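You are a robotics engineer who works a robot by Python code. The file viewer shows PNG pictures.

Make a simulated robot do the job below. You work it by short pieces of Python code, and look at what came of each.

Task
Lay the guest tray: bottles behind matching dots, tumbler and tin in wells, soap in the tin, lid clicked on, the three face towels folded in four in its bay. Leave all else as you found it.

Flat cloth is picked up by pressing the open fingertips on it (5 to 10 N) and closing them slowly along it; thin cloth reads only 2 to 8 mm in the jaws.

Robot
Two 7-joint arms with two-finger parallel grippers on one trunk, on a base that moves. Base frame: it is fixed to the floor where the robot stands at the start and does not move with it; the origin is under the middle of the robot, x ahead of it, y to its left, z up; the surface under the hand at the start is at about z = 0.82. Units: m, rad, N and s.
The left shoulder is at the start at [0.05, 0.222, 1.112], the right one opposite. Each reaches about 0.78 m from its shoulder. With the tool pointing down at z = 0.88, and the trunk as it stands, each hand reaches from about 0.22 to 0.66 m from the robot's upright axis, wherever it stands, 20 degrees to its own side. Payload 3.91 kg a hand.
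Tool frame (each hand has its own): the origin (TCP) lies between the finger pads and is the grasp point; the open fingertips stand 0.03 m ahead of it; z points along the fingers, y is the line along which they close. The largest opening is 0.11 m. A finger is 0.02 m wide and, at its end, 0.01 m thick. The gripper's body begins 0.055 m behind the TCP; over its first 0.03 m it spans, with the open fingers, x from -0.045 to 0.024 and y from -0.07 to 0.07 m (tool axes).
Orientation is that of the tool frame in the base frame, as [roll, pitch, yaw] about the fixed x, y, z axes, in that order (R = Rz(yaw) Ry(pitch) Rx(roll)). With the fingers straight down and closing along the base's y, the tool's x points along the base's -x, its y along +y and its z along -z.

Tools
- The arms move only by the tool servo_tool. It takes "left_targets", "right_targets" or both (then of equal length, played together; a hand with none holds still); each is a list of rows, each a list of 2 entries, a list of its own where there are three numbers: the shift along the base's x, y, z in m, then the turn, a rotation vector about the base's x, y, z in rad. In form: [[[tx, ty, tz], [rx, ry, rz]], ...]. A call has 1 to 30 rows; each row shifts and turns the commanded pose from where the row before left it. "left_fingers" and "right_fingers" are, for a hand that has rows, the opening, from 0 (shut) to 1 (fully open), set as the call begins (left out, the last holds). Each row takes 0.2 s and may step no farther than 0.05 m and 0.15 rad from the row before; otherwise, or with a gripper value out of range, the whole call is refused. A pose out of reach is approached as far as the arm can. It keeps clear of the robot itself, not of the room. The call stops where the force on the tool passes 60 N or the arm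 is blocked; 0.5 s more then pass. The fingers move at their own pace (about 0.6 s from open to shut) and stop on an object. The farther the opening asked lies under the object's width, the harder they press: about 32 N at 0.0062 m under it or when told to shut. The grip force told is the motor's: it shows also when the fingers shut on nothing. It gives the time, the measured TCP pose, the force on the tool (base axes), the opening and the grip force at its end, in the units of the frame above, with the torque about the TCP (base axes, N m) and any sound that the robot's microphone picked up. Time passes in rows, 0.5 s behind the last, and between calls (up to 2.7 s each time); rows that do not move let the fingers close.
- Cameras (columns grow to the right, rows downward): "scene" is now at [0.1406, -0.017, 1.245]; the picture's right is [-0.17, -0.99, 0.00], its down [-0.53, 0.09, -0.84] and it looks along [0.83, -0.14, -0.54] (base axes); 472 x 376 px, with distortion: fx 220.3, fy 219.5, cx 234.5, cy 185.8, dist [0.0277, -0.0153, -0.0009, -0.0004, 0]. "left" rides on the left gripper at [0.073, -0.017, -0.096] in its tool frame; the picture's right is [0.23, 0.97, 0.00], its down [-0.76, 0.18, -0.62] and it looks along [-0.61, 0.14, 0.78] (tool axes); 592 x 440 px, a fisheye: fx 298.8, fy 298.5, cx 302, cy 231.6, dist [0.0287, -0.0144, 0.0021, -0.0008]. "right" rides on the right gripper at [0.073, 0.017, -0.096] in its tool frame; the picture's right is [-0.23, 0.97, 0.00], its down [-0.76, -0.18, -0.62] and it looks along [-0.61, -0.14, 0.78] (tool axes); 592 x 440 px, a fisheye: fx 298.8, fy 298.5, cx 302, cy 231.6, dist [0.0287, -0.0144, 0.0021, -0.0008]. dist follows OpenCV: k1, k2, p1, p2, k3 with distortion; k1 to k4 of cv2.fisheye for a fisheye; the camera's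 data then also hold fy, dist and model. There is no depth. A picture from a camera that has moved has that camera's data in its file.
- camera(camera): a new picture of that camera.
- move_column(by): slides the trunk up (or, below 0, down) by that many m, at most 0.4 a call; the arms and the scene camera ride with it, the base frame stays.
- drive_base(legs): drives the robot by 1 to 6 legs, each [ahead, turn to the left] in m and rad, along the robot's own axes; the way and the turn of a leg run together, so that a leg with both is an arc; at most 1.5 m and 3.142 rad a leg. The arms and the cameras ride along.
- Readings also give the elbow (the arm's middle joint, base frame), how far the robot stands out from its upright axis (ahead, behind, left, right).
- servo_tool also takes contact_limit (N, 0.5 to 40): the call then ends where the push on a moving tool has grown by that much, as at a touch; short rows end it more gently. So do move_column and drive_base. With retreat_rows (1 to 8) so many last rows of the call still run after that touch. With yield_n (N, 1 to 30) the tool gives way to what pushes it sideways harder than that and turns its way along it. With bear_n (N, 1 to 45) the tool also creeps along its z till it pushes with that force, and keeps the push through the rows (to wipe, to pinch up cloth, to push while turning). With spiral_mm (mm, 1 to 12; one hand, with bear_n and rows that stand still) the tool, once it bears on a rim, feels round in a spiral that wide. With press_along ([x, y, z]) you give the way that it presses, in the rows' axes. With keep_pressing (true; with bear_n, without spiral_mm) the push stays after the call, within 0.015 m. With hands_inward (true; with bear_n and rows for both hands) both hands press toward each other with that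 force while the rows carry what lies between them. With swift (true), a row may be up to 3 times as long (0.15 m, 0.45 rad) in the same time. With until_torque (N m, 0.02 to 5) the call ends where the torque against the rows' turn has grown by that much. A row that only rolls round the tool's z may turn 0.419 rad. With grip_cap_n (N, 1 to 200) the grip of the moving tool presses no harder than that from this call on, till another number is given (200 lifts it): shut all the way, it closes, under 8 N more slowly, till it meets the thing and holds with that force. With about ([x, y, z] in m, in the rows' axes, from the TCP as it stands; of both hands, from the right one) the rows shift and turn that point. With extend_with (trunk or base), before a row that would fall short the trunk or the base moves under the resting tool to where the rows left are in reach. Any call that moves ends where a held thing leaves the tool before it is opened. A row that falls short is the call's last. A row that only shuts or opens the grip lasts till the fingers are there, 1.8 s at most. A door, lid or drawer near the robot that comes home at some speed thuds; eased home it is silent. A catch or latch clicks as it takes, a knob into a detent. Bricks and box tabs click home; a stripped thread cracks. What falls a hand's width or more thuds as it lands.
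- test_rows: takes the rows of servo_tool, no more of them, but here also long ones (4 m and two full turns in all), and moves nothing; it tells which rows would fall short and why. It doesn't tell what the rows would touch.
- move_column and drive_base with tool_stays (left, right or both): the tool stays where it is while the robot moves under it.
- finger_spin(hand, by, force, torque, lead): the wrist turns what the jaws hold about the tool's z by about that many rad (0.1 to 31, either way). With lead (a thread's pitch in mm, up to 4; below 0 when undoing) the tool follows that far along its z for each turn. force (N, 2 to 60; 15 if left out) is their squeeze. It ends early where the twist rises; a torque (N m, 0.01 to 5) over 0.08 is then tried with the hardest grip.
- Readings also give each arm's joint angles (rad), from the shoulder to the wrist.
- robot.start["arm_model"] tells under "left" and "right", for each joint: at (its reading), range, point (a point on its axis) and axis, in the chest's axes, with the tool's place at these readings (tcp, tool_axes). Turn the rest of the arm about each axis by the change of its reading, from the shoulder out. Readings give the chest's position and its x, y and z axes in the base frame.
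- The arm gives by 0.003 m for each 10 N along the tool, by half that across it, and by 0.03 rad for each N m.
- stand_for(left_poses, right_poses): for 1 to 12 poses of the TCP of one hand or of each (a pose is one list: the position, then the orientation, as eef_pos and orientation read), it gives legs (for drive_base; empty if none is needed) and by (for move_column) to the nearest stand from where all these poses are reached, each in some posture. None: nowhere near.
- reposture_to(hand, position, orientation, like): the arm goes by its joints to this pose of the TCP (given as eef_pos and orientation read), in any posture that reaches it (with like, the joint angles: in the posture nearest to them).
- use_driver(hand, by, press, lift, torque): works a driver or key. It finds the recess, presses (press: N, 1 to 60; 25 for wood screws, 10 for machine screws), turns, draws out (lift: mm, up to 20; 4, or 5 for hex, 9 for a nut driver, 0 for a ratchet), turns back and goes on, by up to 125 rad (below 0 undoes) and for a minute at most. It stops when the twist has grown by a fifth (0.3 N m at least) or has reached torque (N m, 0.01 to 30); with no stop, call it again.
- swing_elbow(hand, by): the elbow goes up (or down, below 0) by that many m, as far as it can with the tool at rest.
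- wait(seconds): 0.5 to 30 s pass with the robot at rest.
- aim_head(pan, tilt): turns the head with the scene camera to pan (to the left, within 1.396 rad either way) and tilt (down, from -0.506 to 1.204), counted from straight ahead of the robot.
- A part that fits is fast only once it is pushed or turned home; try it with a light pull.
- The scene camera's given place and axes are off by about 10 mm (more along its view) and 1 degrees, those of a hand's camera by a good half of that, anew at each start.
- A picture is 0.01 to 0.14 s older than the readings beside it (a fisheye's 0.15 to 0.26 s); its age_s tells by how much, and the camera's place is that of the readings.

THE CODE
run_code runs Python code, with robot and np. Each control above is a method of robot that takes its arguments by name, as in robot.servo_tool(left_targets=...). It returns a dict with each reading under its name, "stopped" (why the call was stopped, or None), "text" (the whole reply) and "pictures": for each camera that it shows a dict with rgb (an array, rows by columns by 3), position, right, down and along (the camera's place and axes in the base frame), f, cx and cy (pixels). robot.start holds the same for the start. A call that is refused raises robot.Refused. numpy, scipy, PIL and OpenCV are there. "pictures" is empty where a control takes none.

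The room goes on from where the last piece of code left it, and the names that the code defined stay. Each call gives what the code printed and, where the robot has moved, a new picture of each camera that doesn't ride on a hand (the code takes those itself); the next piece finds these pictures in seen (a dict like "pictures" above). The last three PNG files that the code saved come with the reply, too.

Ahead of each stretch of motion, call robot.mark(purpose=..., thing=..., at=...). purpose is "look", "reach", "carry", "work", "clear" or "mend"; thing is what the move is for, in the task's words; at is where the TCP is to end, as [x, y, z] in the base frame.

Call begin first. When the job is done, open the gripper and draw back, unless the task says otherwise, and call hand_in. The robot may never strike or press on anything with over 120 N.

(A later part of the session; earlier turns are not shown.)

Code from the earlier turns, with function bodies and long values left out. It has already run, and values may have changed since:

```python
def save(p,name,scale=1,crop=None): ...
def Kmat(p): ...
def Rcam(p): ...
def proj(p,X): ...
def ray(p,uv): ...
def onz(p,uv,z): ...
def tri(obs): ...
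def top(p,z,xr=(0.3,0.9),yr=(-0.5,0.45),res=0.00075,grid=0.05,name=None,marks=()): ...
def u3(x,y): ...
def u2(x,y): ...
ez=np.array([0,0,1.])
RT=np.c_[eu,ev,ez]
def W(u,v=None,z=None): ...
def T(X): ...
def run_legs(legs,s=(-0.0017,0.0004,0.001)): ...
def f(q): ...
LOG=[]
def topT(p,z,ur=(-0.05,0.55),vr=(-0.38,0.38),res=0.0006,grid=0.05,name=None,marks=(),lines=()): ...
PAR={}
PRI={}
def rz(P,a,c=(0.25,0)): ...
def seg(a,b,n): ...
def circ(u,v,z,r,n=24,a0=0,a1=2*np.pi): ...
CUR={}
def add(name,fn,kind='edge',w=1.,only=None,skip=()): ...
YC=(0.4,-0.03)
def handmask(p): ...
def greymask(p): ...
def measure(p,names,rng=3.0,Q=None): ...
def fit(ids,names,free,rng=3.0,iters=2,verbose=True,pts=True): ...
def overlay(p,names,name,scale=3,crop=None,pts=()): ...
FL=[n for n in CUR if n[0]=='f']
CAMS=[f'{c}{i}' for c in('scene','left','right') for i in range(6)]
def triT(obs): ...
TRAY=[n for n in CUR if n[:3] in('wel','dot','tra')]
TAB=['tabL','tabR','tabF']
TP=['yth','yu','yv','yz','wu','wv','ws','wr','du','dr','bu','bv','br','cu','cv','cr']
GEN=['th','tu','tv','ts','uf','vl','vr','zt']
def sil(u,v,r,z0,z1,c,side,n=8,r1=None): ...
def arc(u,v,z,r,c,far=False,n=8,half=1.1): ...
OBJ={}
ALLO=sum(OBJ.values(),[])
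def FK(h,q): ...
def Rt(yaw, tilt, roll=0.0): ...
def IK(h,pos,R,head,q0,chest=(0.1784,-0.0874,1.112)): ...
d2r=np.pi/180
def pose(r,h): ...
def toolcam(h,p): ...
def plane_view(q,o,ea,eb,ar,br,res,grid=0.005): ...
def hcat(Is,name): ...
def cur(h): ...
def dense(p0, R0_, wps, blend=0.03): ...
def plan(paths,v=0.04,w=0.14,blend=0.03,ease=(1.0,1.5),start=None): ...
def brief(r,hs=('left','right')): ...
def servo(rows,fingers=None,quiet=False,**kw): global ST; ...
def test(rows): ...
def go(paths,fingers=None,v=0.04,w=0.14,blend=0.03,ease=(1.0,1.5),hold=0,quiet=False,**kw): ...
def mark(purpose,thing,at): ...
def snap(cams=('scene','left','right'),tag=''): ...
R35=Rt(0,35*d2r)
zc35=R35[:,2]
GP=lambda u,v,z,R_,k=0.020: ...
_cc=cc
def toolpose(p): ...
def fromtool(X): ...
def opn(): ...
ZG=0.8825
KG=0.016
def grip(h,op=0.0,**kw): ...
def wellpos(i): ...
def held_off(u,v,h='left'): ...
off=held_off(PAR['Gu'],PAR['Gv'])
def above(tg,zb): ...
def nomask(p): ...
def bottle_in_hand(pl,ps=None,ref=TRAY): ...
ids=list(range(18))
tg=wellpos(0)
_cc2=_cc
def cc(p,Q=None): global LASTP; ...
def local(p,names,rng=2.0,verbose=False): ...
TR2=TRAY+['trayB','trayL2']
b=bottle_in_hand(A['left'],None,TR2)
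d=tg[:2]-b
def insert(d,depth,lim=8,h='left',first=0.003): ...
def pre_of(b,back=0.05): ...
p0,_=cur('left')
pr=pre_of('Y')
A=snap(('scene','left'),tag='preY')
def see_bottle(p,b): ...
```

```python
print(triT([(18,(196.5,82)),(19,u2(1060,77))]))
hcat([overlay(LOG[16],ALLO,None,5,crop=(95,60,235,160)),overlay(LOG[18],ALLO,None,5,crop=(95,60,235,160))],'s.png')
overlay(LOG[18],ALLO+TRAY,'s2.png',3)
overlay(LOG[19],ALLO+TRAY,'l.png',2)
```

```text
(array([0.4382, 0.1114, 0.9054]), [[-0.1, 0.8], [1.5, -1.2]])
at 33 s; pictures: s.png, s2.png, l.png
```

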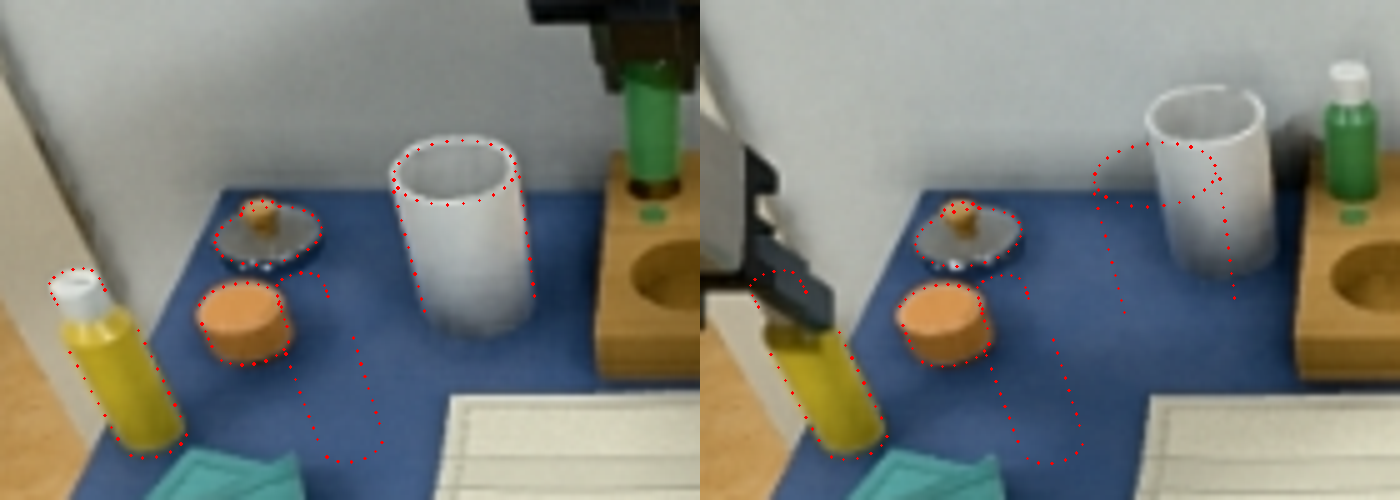

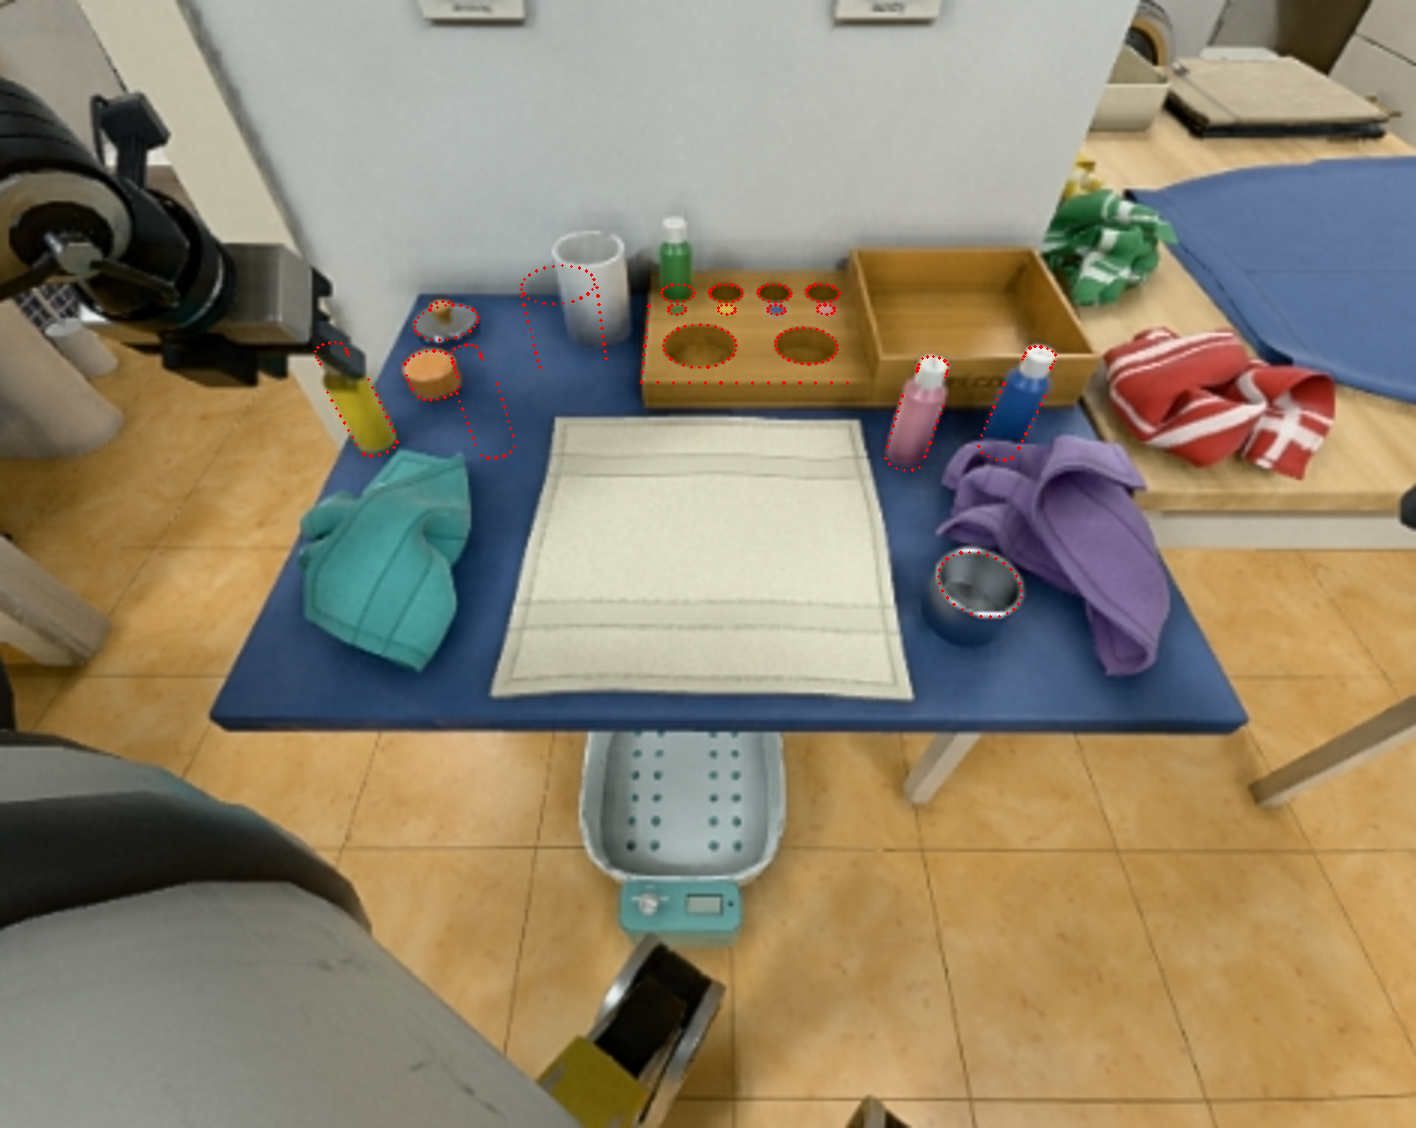

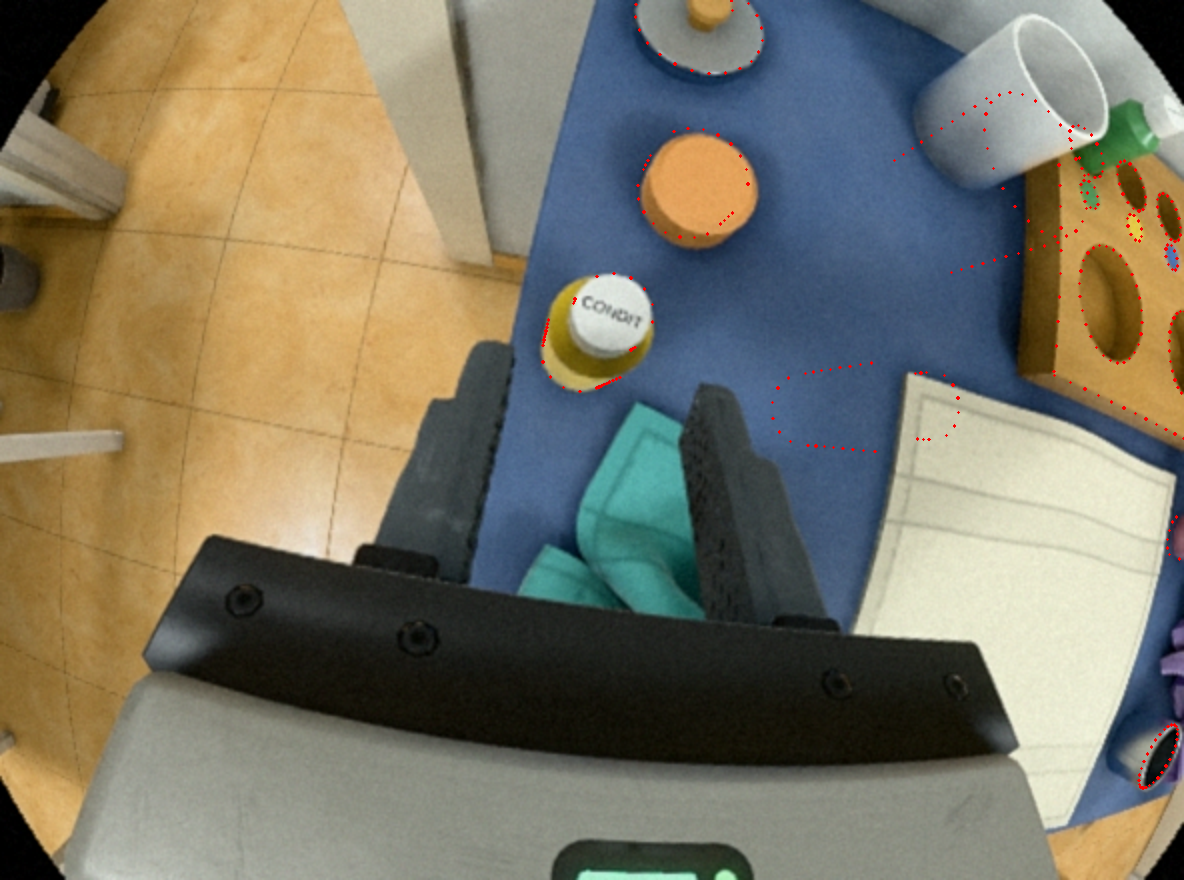

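```python
PAR['Yv']=0.2915
def pick_bottle(b,name):
    global off
    g=GP(PAR[b+'u'],PAR[b+'v'],ZG,R35,KG)
    mark('reach',name,g)
    go({'left':[(g-0.03*zc35,R35),(g,R35)]},v=0.025,quiet=True)
    r=grip('left'); off=held_off(PAR[b+'u'],PAR[b+'v']); return r
r=pick_bottle('Y','yellow bottle')
assert 0.027<r['left_opening']<0.034
tg=wellpos(1); t0=T(cur('left')[0])
mark('carry','yellow bottle',above(tg,0.827))
tg2=tg+[-0.001,0.0005,0]
go({'left':[(W(t0+[0,0,0.05]),R35),(above((0.30,0.05),0.88),R35,0.06),(above((0.385,tg2[1]),0.875),R35,0.03),(above(tg2,0.872),R35,0.012),(above(tg2,0.859),R35)]},v=0.035)
A=snap(('scene','left'),tag='Yabove')
TR2=[n for n in TR2 if n!='well0']
b=bottle_in_hand(A['left'],None,[n for n in TR2 if n!='well1']); d=tg[:2]-b; print('to go',d)
overlay(A['left'],TR2+['Hcap','Hsh'],'l.png',4,crop=(150,120,490,330))
```

```text
left T [0.2584 0.2916 0.8956] z [ 0.572  0.002 -0.82 ] y [ 0.002 -1.    -0.001] F [-1.7  0.8  0.4] tq [-0.12 -0.09  0.24] open 0.0304 32.0 q [ 1.93  1.99 -2.04  2.14 -2.22  1.11  0.88]
t 34.8 chest z 1.1115 | left joints allow a turn about the tool's z of: [4.014, -2.618]
left T [ 0.4441 -0.0168  0.9348] z [ 0.572 -0.004 -0.82 ] y [-0.009 -1.    -0.001] F [-0.4  0.9 -1.5] tq [-0.06  0.03  0.11] open 0.0304 31.9 q [ 1.7   0.68 -1.9   1.08 -1.92  1.08  1.12]
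t 38.3 chest z 1.1112 | left joints allow a turn about the tool's z of: [4.189, -1.92]
pics {'scene': 20, 'left': 21}
{21: (47, 0.53)}
Hu=0.4532(0.1) Hv=-0.0171(0.1) Hr=0.0104(0.1)
expected [ 0.4531 -0.0168  0.8589] camera shift [-0.0001  0.0001 -0.0002] seen by hand [ 0.4532 -0.0171]
to go [0.001  0.0003]
at 38 s; pictures: scene, l.png
```

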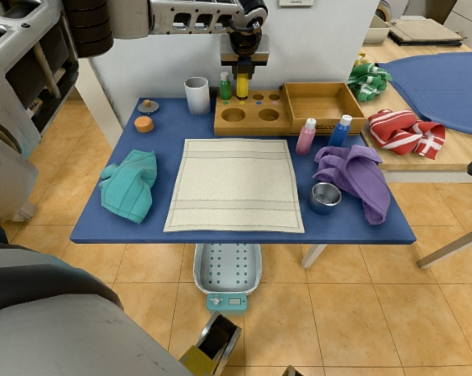

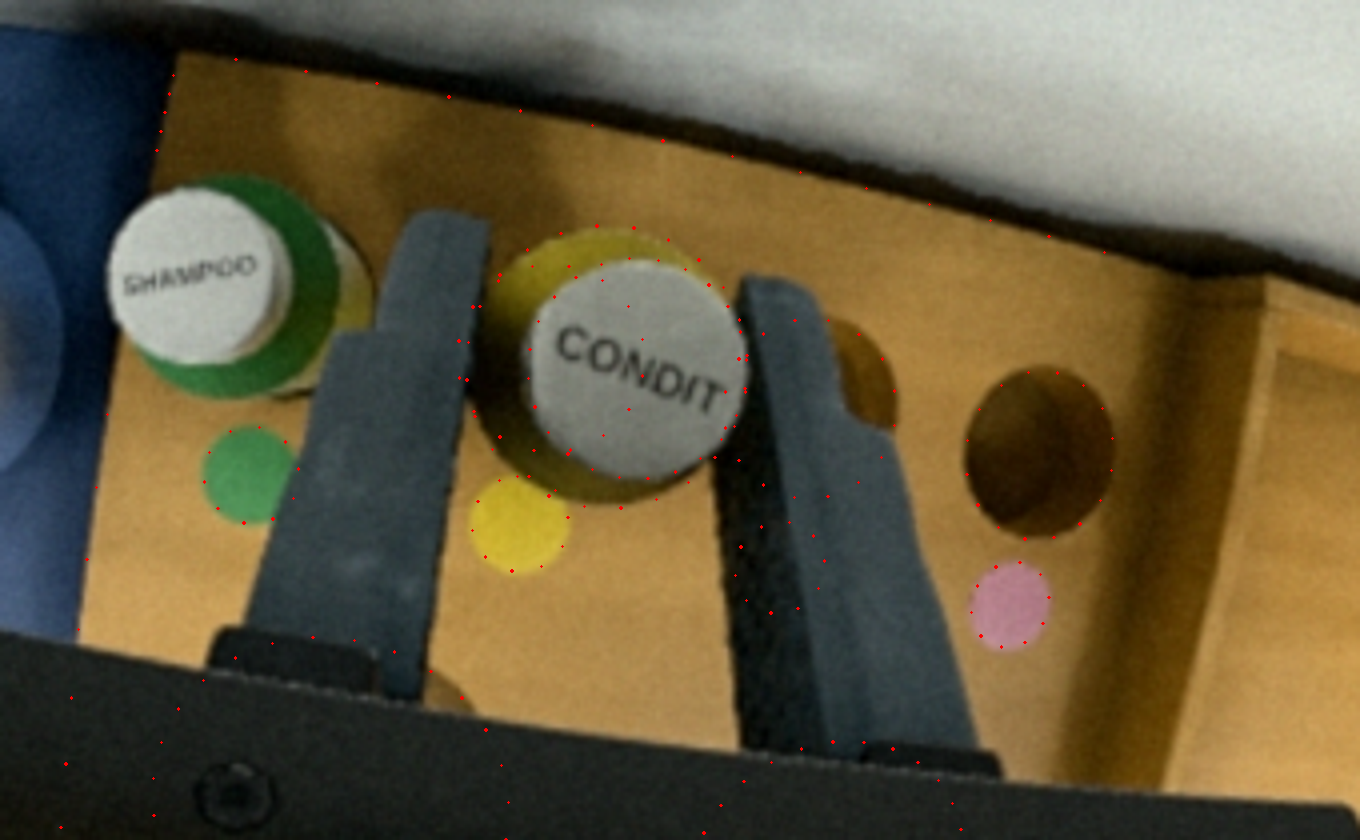

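```python
r=insert(d,0.038); foot=T(cur('left')[0])-off; print('foot',foot)
assert foot[2]<0.831
p0,_=cur('left')
mark('clear','yellow bottle',p0-0.06*zc35)
grip('left',0.037,quiet=True)
pr=pre_of('B')
mark('reach','blue bottle',pr+0.05*zc35)
go({'left':[(p0-0.085*zc35,R35,0.03),(pr-0.045*zc35,R35,0.03),(pr,R35)]},v=0.04)
A=snap(('scene','left'),tag='preB')
bu,bv=see_bottle(A['left'],'B')
overlay(A['left'],['Hcap','Hbot']+OBJ['P'],'l.png',2)
```

```text
left T [ 0.4457 -0.0165  0.9037] z [ 0.575 -0.003 -0.818] y [-0.007 -1.    -0.001] F [-0.4 -0.1  1.9] tq [-0.01 -0.15  0.27] open 0.0304 31.6 q [ 1.64  0.66 -1.9   1.06 -1.95  1.02  1.15]
t 40.8 chest z 1.1111 | left joints allow a turn about the tool's z of: [4.189, -1.92] | stopped in row 9 (left hand): the force on the tool changed by as much as was asked; the commanded pose now lies on the row's line, as far along as the tool got
foot [ 0.4547 -0.0165  0.8278]
left T [ 0.22   -0.2477  0.9366] z [ 0.574  0.002 -0.819] y [ 0.002 -1.    -0.001] F [-0.2  0.3  0. ] tq [-0.1   0.03  0.33] open 0.0364 0.1 q [ 1.69  0.09 -1.84  1.19 -1.97  1.46  1.73]
t 44.3 chest z 1.1108 | left joints allow a turn about the tool's z of: [4.712, -1.571]
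pics {'scene': 22, 'left': 23}
B was 0.2575 -0.2477 seen 0.2589 -0.2488
at 44 s; pictures: scene, l.png
```

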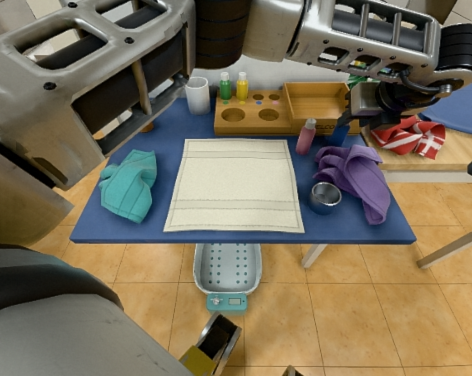

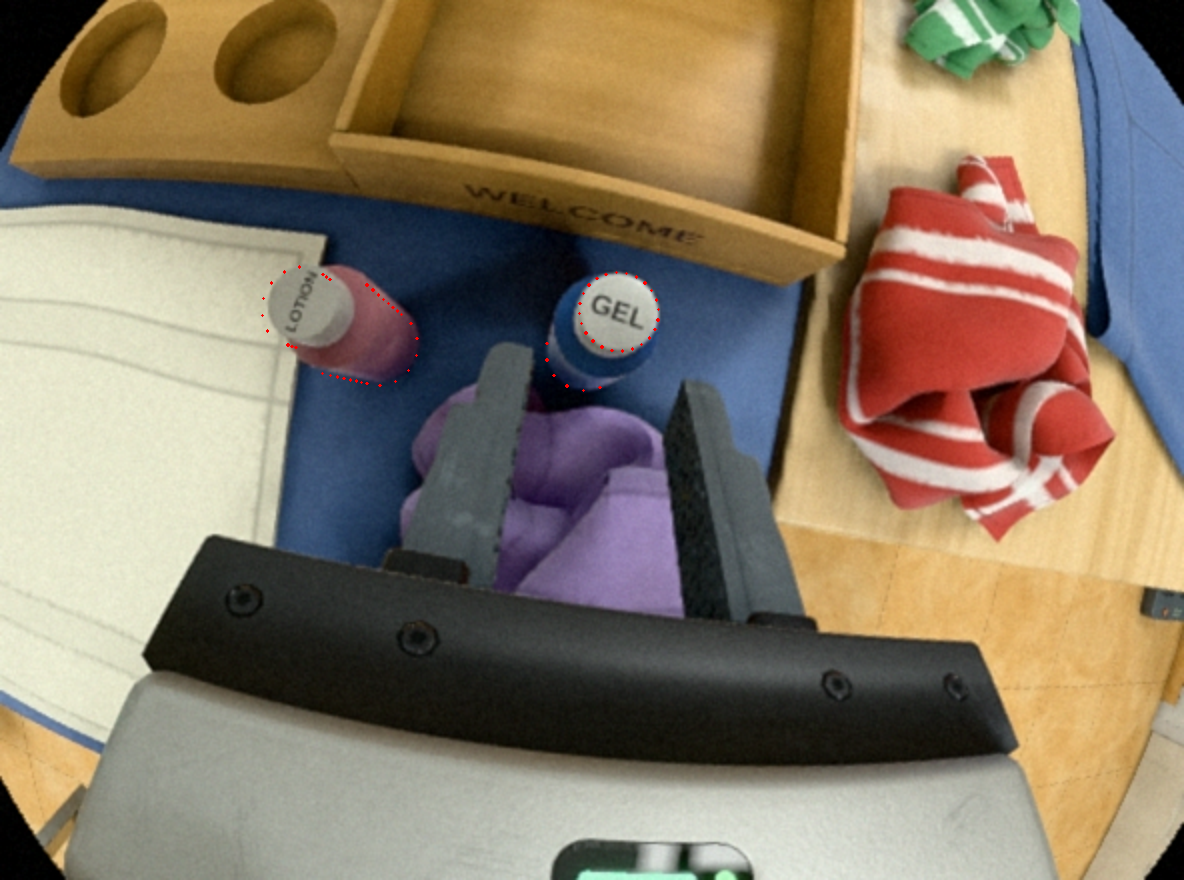

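```python
PAR.update(Bu=bu,Bv=bv)
def pick_bottle(b,name):
    global off
    g=GP(PAR[b+'u'],PAR[b+'v'],ZG,R35,KG)
    mark('reach',name,g)
    go({'left':[(g-0.03*zc35,R35),(g,R35)]},fingers={'left':0.046},v=0.02,quiet=True)
    r=grip('left'); off=held_off(PAR[b+'u'],PAR[b+'v']); return r
r=pick_bottle('B','blue bottle')
assert 0.027<r['left_opening']<0.034
tg=wellpos(2); t0=T(cur('left')[0])
mark('carry','blue bottle',above(tg,0.827))
go({'left':[(W(t0+[0,0,0.075]),R35,0.015),(above((0.375,tg[1]),0.893),R35,0.04),(above(tg,0.878),R35,0.015),(above(tg,0.859),R35)]},v=0.035)
A=snap(('scene','left'),tag='Babove')
TR2=[n for n in TR2 if n!='well1']
b=bottle_in_hand(A['left'],None,[n for n in TR2 if n!='well2']); d=tg[:2]-b; print('to go',d)
overlay(A['left'],TR2+['Hcap','Hsh'],'l.png',4,crop=(110,120,450,330))
```

```text
left T [ 0.2491 -0.2489  0.8958] z [ 0.574 -0.002 -0.819] y [ 0.001 -1.     0.003] F [-1.2 -0.3 -0.8] tq [-0.05 -0.03  0.36] open 0.0304 31.7 q [ 1.61  0.08 -1.87  1.05 -2.02  1.35  1.68]
t 46.1 chest z 1.1108 | left joints allow a turn about the tool's z of: [4.712, -1.396]
left T [ 0.444  -0.0651  0.9351] z [ 0.574 -0.002 -0.819] y [ 0.001 -1.     0.003] F [ 0.4  1.1 -0.3] tq [-0.29  0.18  0.34] open 0.0304 32.1 q [ 1.65  0.52 -1.85  0.92 -1.91  1.1   1.12]
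t 48.9 chest z 1.1124 | left joints allow a turn about the tool's z of: [4.014, -1.92]
pics {'scene': 24, 'left': 25}
{25: (48, 0.48)}
Hu=0.4535(0.1) Hv=-0.0638(0.1) Hr=0.0106(0.1)
expected [ 0.4537 -0.0651  0.859 ] camera shift [0.0003 0.002  0.0011] seen by hand [ 0.4535 -0.0638]
to go [ 0.0001 -0.0018]
at 49 s; pictures: scene, l.png
```

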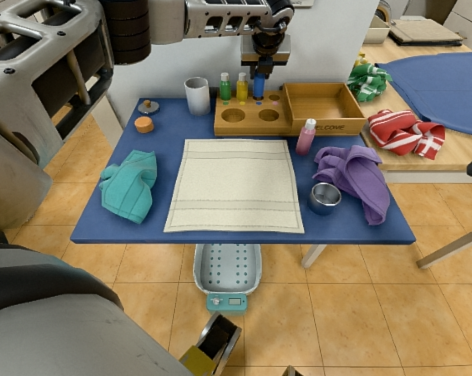

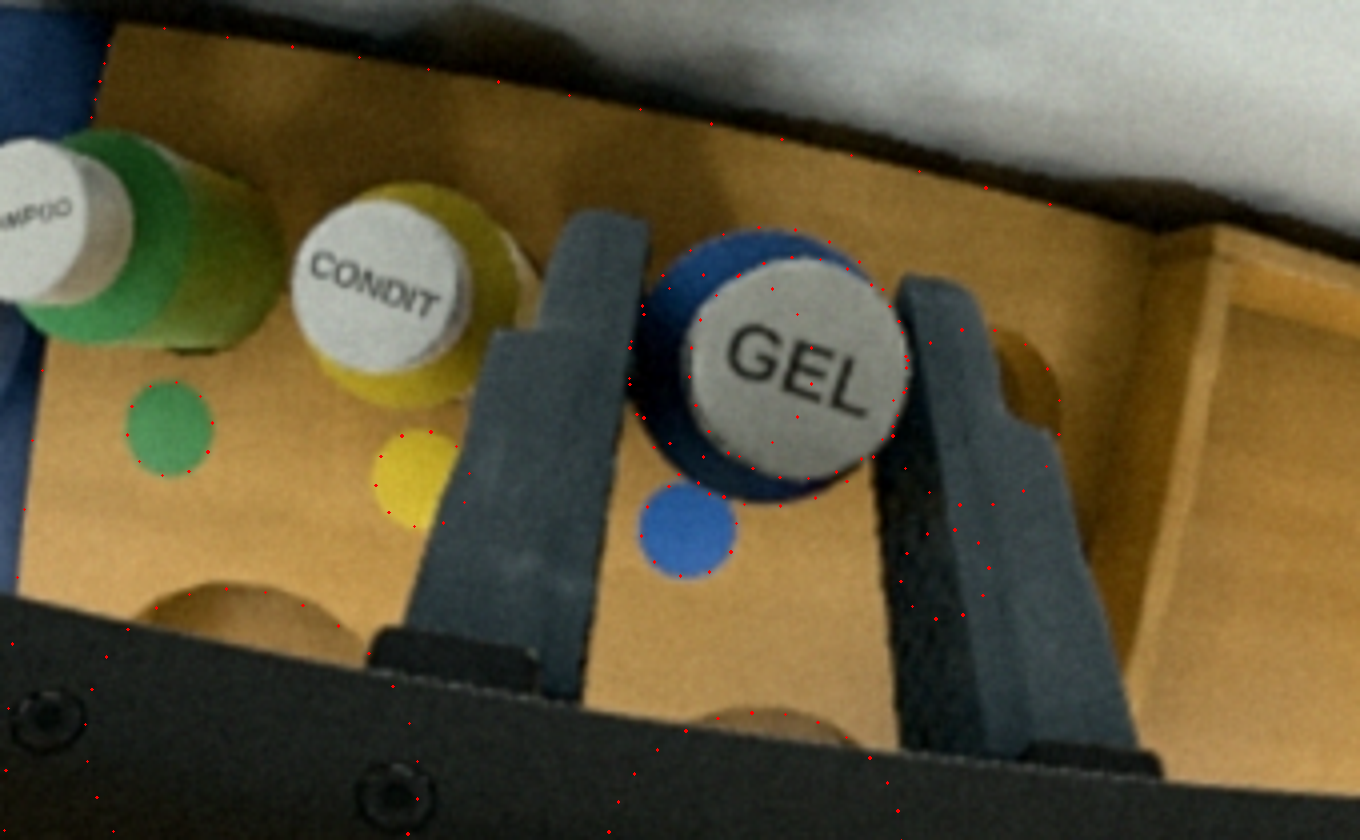

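```python
r=insert((0.0002,-0.0014),0.038); foot=T(cur('left')[0])-off; print('foot',foot)
assert foot[2]<0.831
p0,_=cur('left')
mark('clear','blue bottle',p0-0.06*zc35)
grip('left',0.037,quiet=True)
PAR.update(Pu=0.2472,Pv=-0.1656)
pr=pre_of('P')
mark('reach','pink bottle',pr+0.05*zc35)
go({'left':[(p0-0.085*zc35,R35,0.03),(pr-0.045*zc35+0.005*ez,R35,0.025),(pr,R35)]},v=0.04)
A=snap(('scene','left'),tag='preP')
pu,pv=see_bottle(A['left'],'P')
overlay(A['left'],['Hcap','Hbot'],'l.png',2)
```

```text
left T [ 0.4445 -0.0668  0.9038] z [ 0.575 -0.002 -0.818] y [ 0.001 -1.     0.003] F [-0.1  1.7  1.9] tq [-0.3  -0.05  0.13] open 0.0304 31.3 q [ 1.59  0.5  -1.86  0.88 -1.94  1.05  1.14]
t 51.6 chest z 1.1123 | left joints allow a turn about the tool's z of: [4.189, -1.92] | stopped in row 9 (left hand): the force on the tool changed by as much as was asked; the commanded pose now lies on the row's line, as far along as the tool got
foot [ 0.4542 -0.0668  0.8277]
left T [ 0.2095 -0.1655  0.9367] z [ 0.57   0.005 -0.822] y [ 0.001 -1.    -0.005] F [-1.4 -0.2 -0.3] tq [-0.1  -0.06  0.26] open 0.0364 0.1 q [ 1.74  0.37 -1.85  1.62 -2.01  1.51  1.87]
t 54.7 chest z 1.1118 | left joints allow a turn about the tool's z of: [4.887, -1.571]
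pics {'scene': 26, 'left': 27}
P was 0.2472 -0.1656 seen 0.2471 -0.1648
at 55 s; pictures: scene, l.png
```

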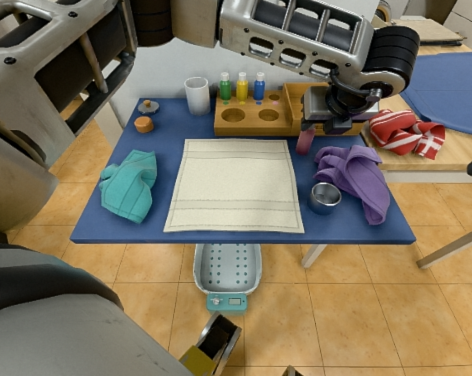

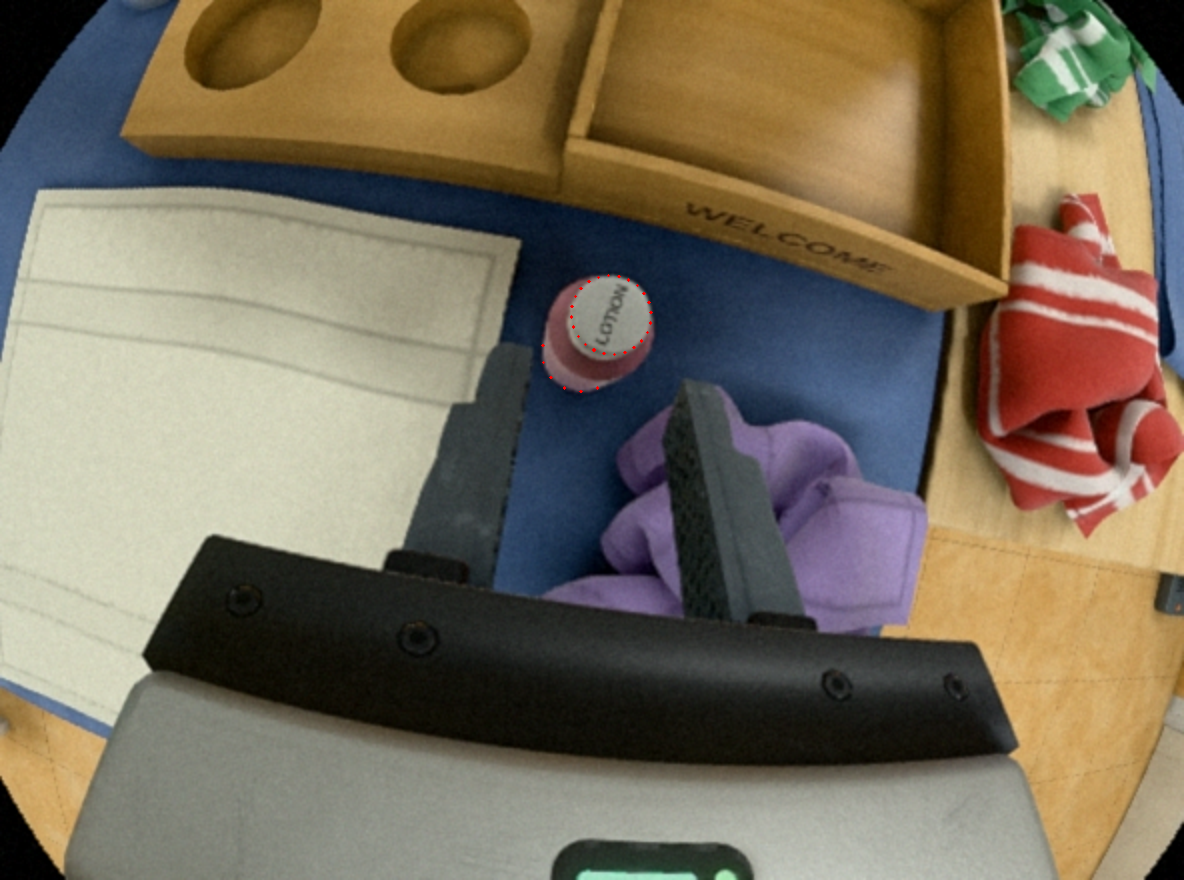

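```python
PAR.update(Pu=pu,Pv=pv)
r=pick_bottle('P','pink bottle')
assert 0.027<r['left_opening']<0.034
tg=wellpos(3); t0=T(cur('left')[0]); tg2=tg+[0,-0.0008,0]
mark('carry','pink bottle',above(tg,0.827))
go({'left':[(W(t0+[0,0,0.068]),R35,0.015),(above((0.35,tg2[1]),0.888),R35,0.04),(above(tg2,0.878),R35,0.015),(above(tg2,0.859),R35)]},v=0.035)
A=snap(('scene','left'),tag='Pabove')
TR2=[n for n in TR2 if n!='well2']
b=bottle_in_hand(A['left'],None,[n for n in TR2 if n!='well3']); d=tg[:2]-b; print('to go',d)
overlay(A['left'],TR2+['Hcap','Hsh'],'l.png',4,crop=(110,120,450,330))
```

```text
left T [ 0.2375 -0.1651  0.896 ] z [ 0.575 -0.002 -0.818] y [-0.    -1.     0.003] F [ 0.6  1.  -0.3] tq [-0.19 -0.05  0.09] open 0.0304 32.1 q [ 1.66  0.37 -1.89  1.52 -2.09  1.41  1.84]
t 56.8 chest z 1.1117 | left joints allow a turn about the tool's z of: [4.887, -1.571]
left T [ 0.4435 -0.115   0.9351] z [ 0.574  0.    -0.819] y [ 0.002 -1.     0.001] F [-0.5 -0.2  0.8] tq [-0.01 -0.05  0.22] open 0.0304 31.9 q [ 1.61  0.32 -1.81  0.65 -1.89  1.1   1.04]
t 59.3 chest z 1.1124 | left joints allow a turn about the tool's z of: [4.014, -1.92]
pics {'scene': 28, 'left': 29}
{29: (47, 0.53)}
Hu=0.4529(0.1) Hv=-0.1137(0.1) Hr=0.0105(0.1)
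expected [ 0.4531 -0.115   0.8588] camera shift [0.0003 0.0019 0.0007] seen by hand [ 0.4529 -0.1137]
to go [ 0.0002 -0.0008]
at 59 s; pictures: scene, l.png
```

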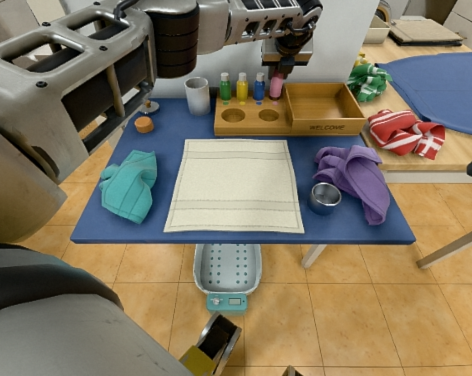

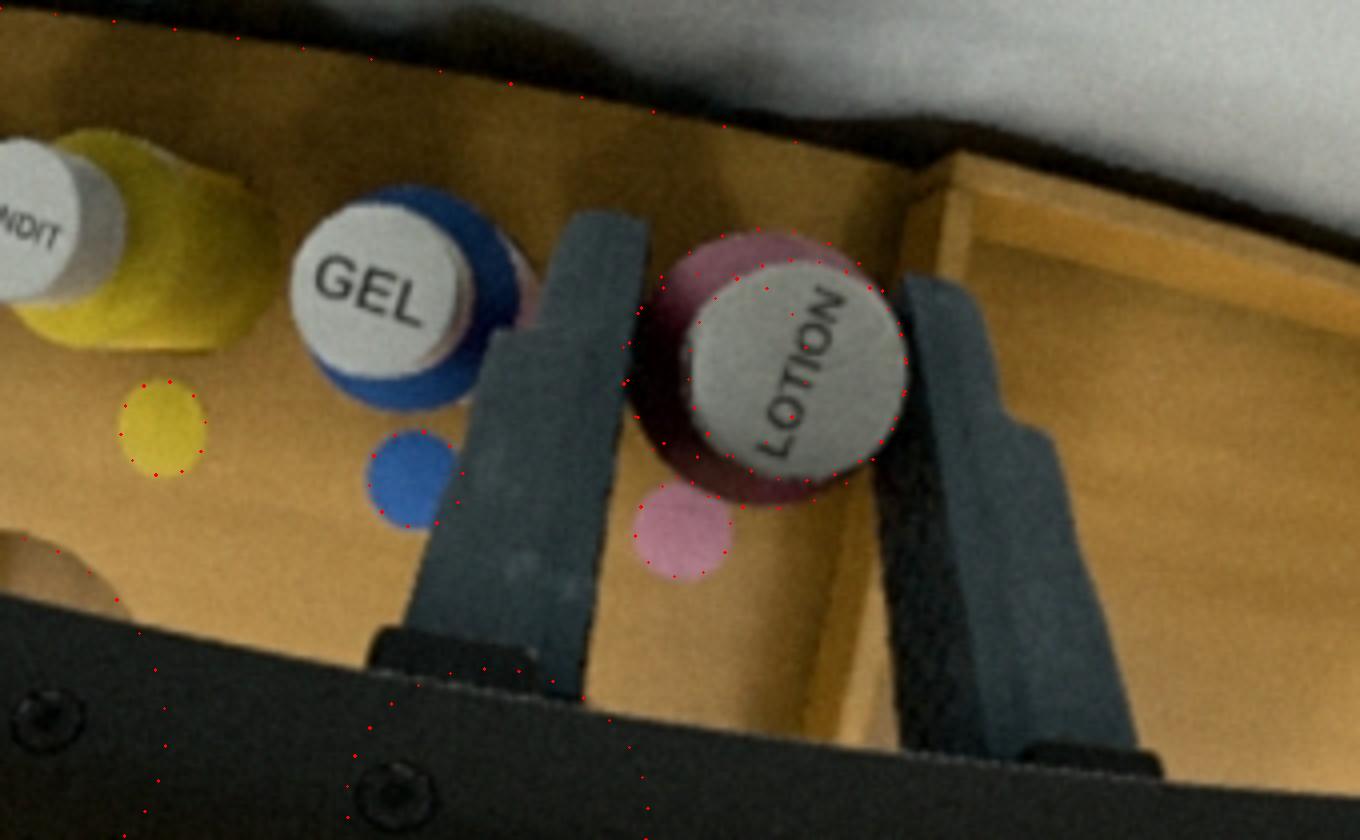

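```python
r=insert((0.0002,-0.0006),0.038); foot=T(cur('left')[0])-off; print('foot',foot)
assert foot[2]<0.831
PAR.update(Mu=0.4382,Mv=0.1114)
fit([18,19,20,24,26,28],OBJ['M'],['Mu','Mv'],rng=2,iters=3)
p0,_=cur('left')
mark('clear','pink bottle',p0-0.06*zc35)
grip('left',0.037,quiet=True)
gM=GP(PAR['Mu'],PAR['Mv'],0.886,R35,KG); pr=gM-0.07*zc35
mark('reach','tumbler',gM)
go({'left':[(p0-0.08*zc35,R35,0.03),(pr-0.02*zc35,R35,0.02),(pr,R35)]},v=0.04)
A=snap(('scene','left'),tag='preM')
nomask(A['left']); fit([A['left']['id']],OBJ['M'],['Mu','Mv'],rng=4,iters=3)
overlay(A['left'],OBJ['M']+OBJ['L'],'l.png',2)
```

```text
left T [ 0.4438 -0.1158  0.9041] z [ 0.579 -0.001 -0.815] y [ 0.002 -1.     0.003] F [-0.5 -0.2  2.9] tq [-0.02 -0.09  0.27] open 0.0304 32.1 q [ 1.55  0.3  -1.82  0.62 -1.91  1.05  1.07]
t 61.9 chest z 1.1123 | left joints allow a turn about the tool's z of: [4.014, -1.92] | stopped in row 9 (left hand): the force on the tool changed by as much as was asked; the commanded pose now lies on the row's line, as far along as the tool got
foot [ 0.4534 -0.1158  0.8278]
{18: (29, 0.33), 19: (44, 0.78), 20: (9, 0.24), 24: (8, 0.17), 26: (28, 0.23), 28: (9, 0.12)}
Mu=0.4371(0.3) Mv=0.1127(0.2)
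left T [0.3879 0.1122 0.9566] z [ 0.574  0.004 -0.819] y [-0.    -1.    -0.005] F [-1.4 -1.1 -1.9] tq [-0.01 -0.1   0.41] open 0.0364 0.1 q [ 1.82  1.18 -1.9   1.63 -2.04  1.18  1.15]
t 64.8 chest z 1.1123 | left joints allow a turn about the tool's z of: [4.189, -1.92]
pics {'scene': 30, 'left': 31}
{31: (44, 0.26)}
Mu=0.4381(0.1) Mv=0.1123(0.1)
at 65 s; pictures: scene, l.png
```

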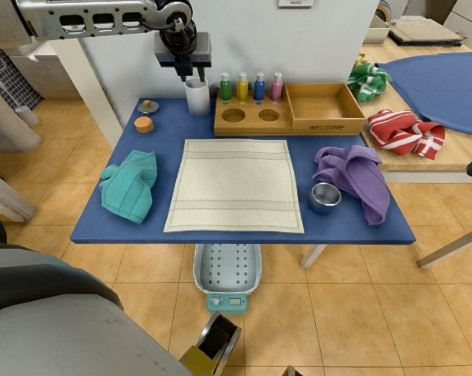

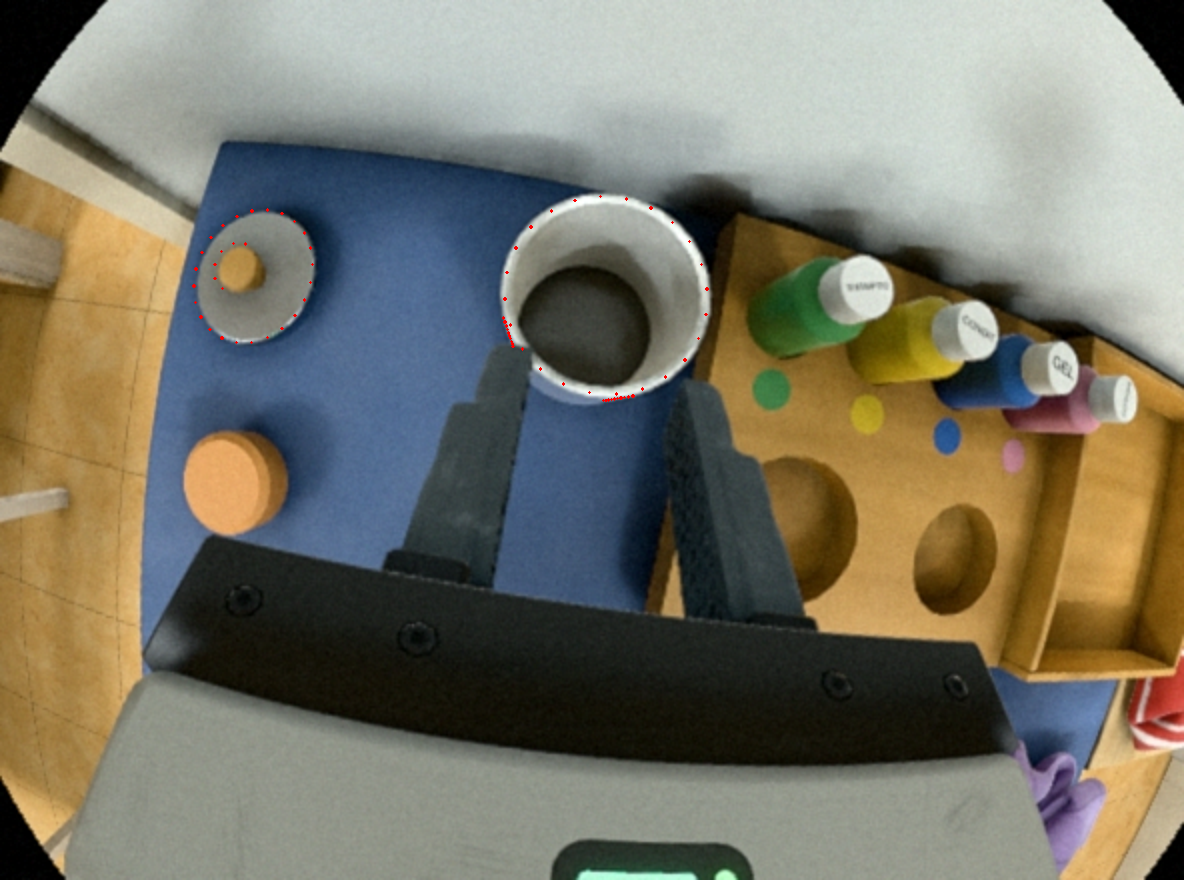

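```python
gM=GP(PAR['Mu'],PAR['Mv'],0.886,R35,KG)
go({'left':[(gM-0.04*zc35,R35),(gM,R35)]},fingers={'left':0.08},v=0.016,ease=(3.5,1.5),quiet=True)
r=grip('left',grip_cap_n=22); off=held_off(PAR['Mu'],PAR['Mv'])
assert 0.058<r['left_opening']<0.069
tg=rz(np.array([[PAR['bu'],PAR['bv'],0]]),PAR['yth'],YC)[0]; t0=T(cur('left')[0])
mark('carry','tumbler',above(tg,0.828))
go({'left':[(W(t0+[-0.008,0,0.05]),R35,0.012),(above((0.37,0.09),0.873),R35,0.035),(above(tg,0.872),R35,0.012),(above(tg,0.859),R35)]},v=0.03)
A=snap(('scene','left'),tag='Mabove')
add('Hrim',lambda Q,c:circ(Q['Hu'],Q['Hv'],Q['Hz'],Q['Hr'],36),kind='bright')
def rim_in_hand(pl,hz,hr,ref,cv='Hrim'):
    t=T(cur('left')[0])-off; sh=local(pl,ref) if ref else 0
    PAR.update(Hu=t[0],Hv=t[1],Hz=t[2]+hz,Hr=hr); nomask(pl)
    fit([pl['id']],[cv],['Hu','Hv','Hr'],rng=4,iters=3)
    out=np.array([PAR['Hu'],PAR['Hv']]); print('expected',t,'camera shift',sh,'seen by hand',out); return out
REF=['dot0','dot1','dot2','dot3','wellC','trayL','trayL2','trayB']
b=rim_in_hand(A['left'],0.9055-0.8195,0.0317,REF); d=tg[:2]-b; print('to go',d)
overlay(A['left'],REF+['Hrim','wellB'],'l.png',2.5,crop=(40,20,580,380))
```

```text
left T [0.4287 0.1127 0.8992] z [ 0.574 -0.003 -0.819] y [ 0.001 -1.     0.005] F [-2.2  0.7  0.8] tq [-0.13  0.01  0.12] open 0.0645 18.9 q [ 1.67  1.08 -1.91  1.4  -2.04  0.99  1.11]
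t 68.0 chest z 1.1123 | left joints allow a turn about the tool's z of: [4.189, -1.92]
left T [0.3549 0.0098 0.9391] z [ 0.572  0.004 -0.82 ] y [ 0.    -1.    -0.005] F [-0.7  0.  -2.5] tq [-0.03 -0.17  0.24] open 0.0645 18.9 q [ 1.77  0.92 -1.9   1.63 -2.08  1.25  1.42]
t 70.1 chest z 1.1125 | left joints allow a turn about the tool's z of: [4.538, -1.745]
pics {'scene': 32, 'left': 33}
{33: (33, 0.36)}
Hu=0.3634(0.1) Hv=0.0105(0.1) Hr=0.0320(0.1)
expected [0.3643 0.0098 0.8596] camera shift [ 0.      0.0016 -0.0003] seen by hand [0.3634 0.0105]
to go [ 0.0012 -0.0004]
at 70 s; pictures: scene, l.png
```

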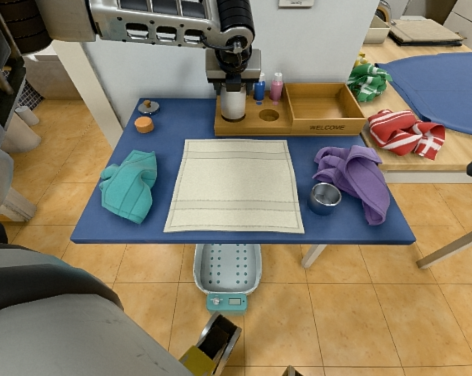

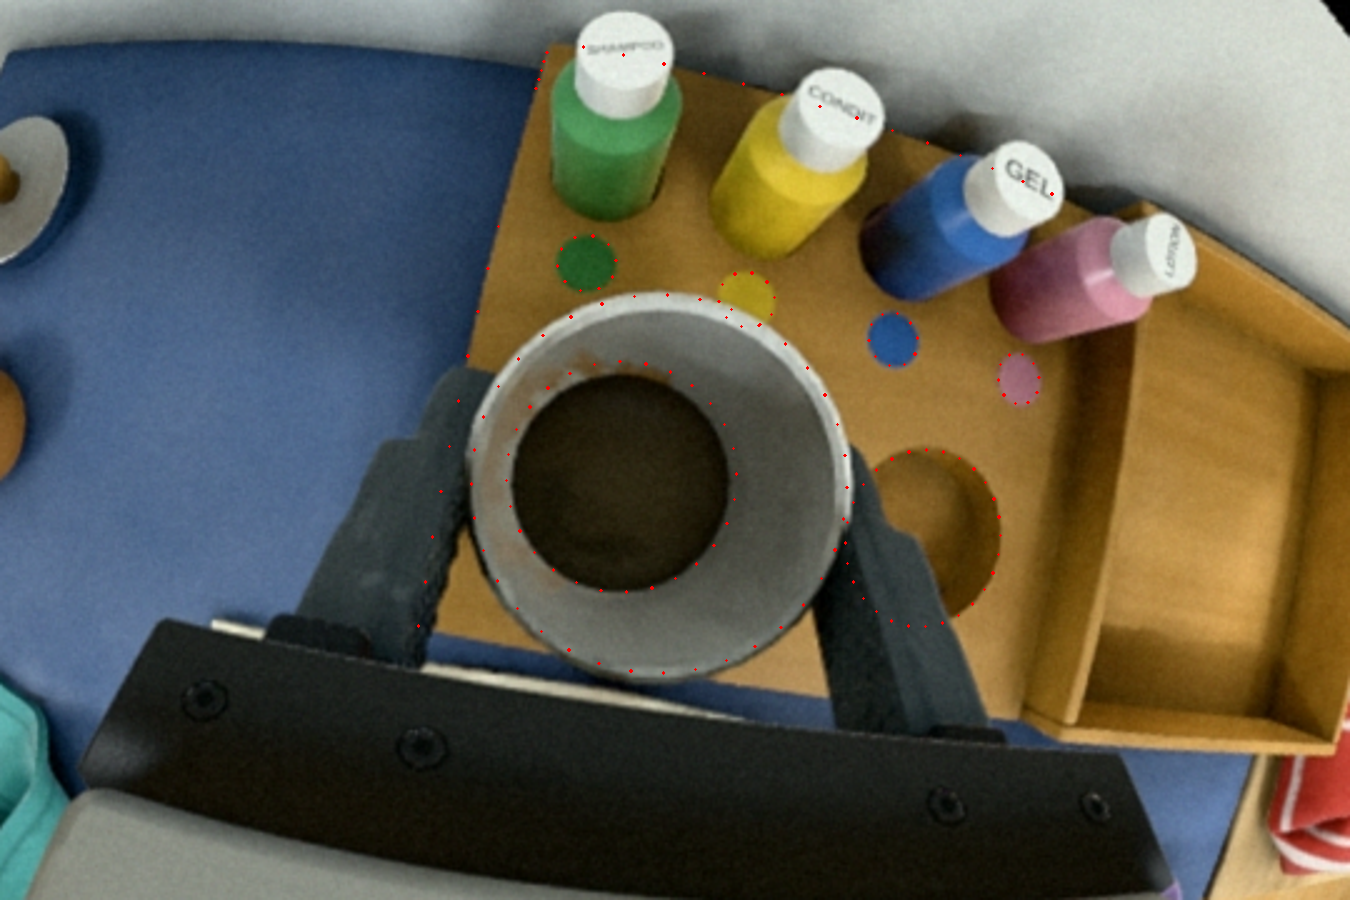

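```python
r=insert((0.0013,-0.0003),0.038); foot=T(cur('left')[0])-off; print('foot',foot)
assert foot[2]<0.831
p0,_=cur('left')
mark('clear','tumbler',p0-0.06*zc35)
grip('left',0.076,quiet=True)
R10=Rt(0,10*d2r); z10=R10[:,2]
gN=GP(PAR['Nu'],PAR['Nv'],0.854,R10,0.0215); pr=gN-0.055*z10
mark('reach','tin',gN)
go({'left':[(p0-0.08*zc35,R35,0.03),(pr-0.04*z10,R10,0.035),(pr,R10)]},v=0.04)
A=snap(('scene','left'),tag='preN')
nomask(A['left']); fit([A['left']['id']],OBJ['N'],['Nu','Nv','Nr'],rng=4,iters=3)
overlay(A['left'],OBJ['N'],'l.png',2)
```

```text
left T [0.3568 0.0093 0.9073] z [ 0.578  0.001 -0.816] y [-0.    -1.    -0.001] F [-0.5  2.3 -0.3] tq [-0.28 -0.09  0.03] open 0.0645 19.1 q [ 1.7   0.9  -1.91  1.61 -2.13  1.2   1.46]
t 72.6 chest z 1.1125 | left joints allow a turn about the tool's z of: [4.538, -1.571] | stopped in row 9 (left hand): the force on the tool changed by as much as was asked; the commanded pose now lies on the row's line, as far along as the tool got
foot [0.3663 0.0093 0.8278]
left T [ 0.0684 -0.1723  0.9286] z [ 0.168 -0.001 -0.986] y [ 0.001 -1.     0.002] F [-2.1  0.3 -2.4] tq [-0.01 -0.44  0.09] open 0.0754 0.0 q [ 1.7   0.32 -1.7   1.75 -1.62  1.53  2.01]
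t 75.7 chest z 1.1122 | left joints allow a turn about the tool's z of: [4.887, -1.047]
pics {'scene': 34, 'left': 35}
{35: (28, 0.38)}
Nu=0.0846(0.1) Nv=-0.1719(0.2) Nr=0.0263(0.1)
at 76 s; pictures: scene, l.png
```

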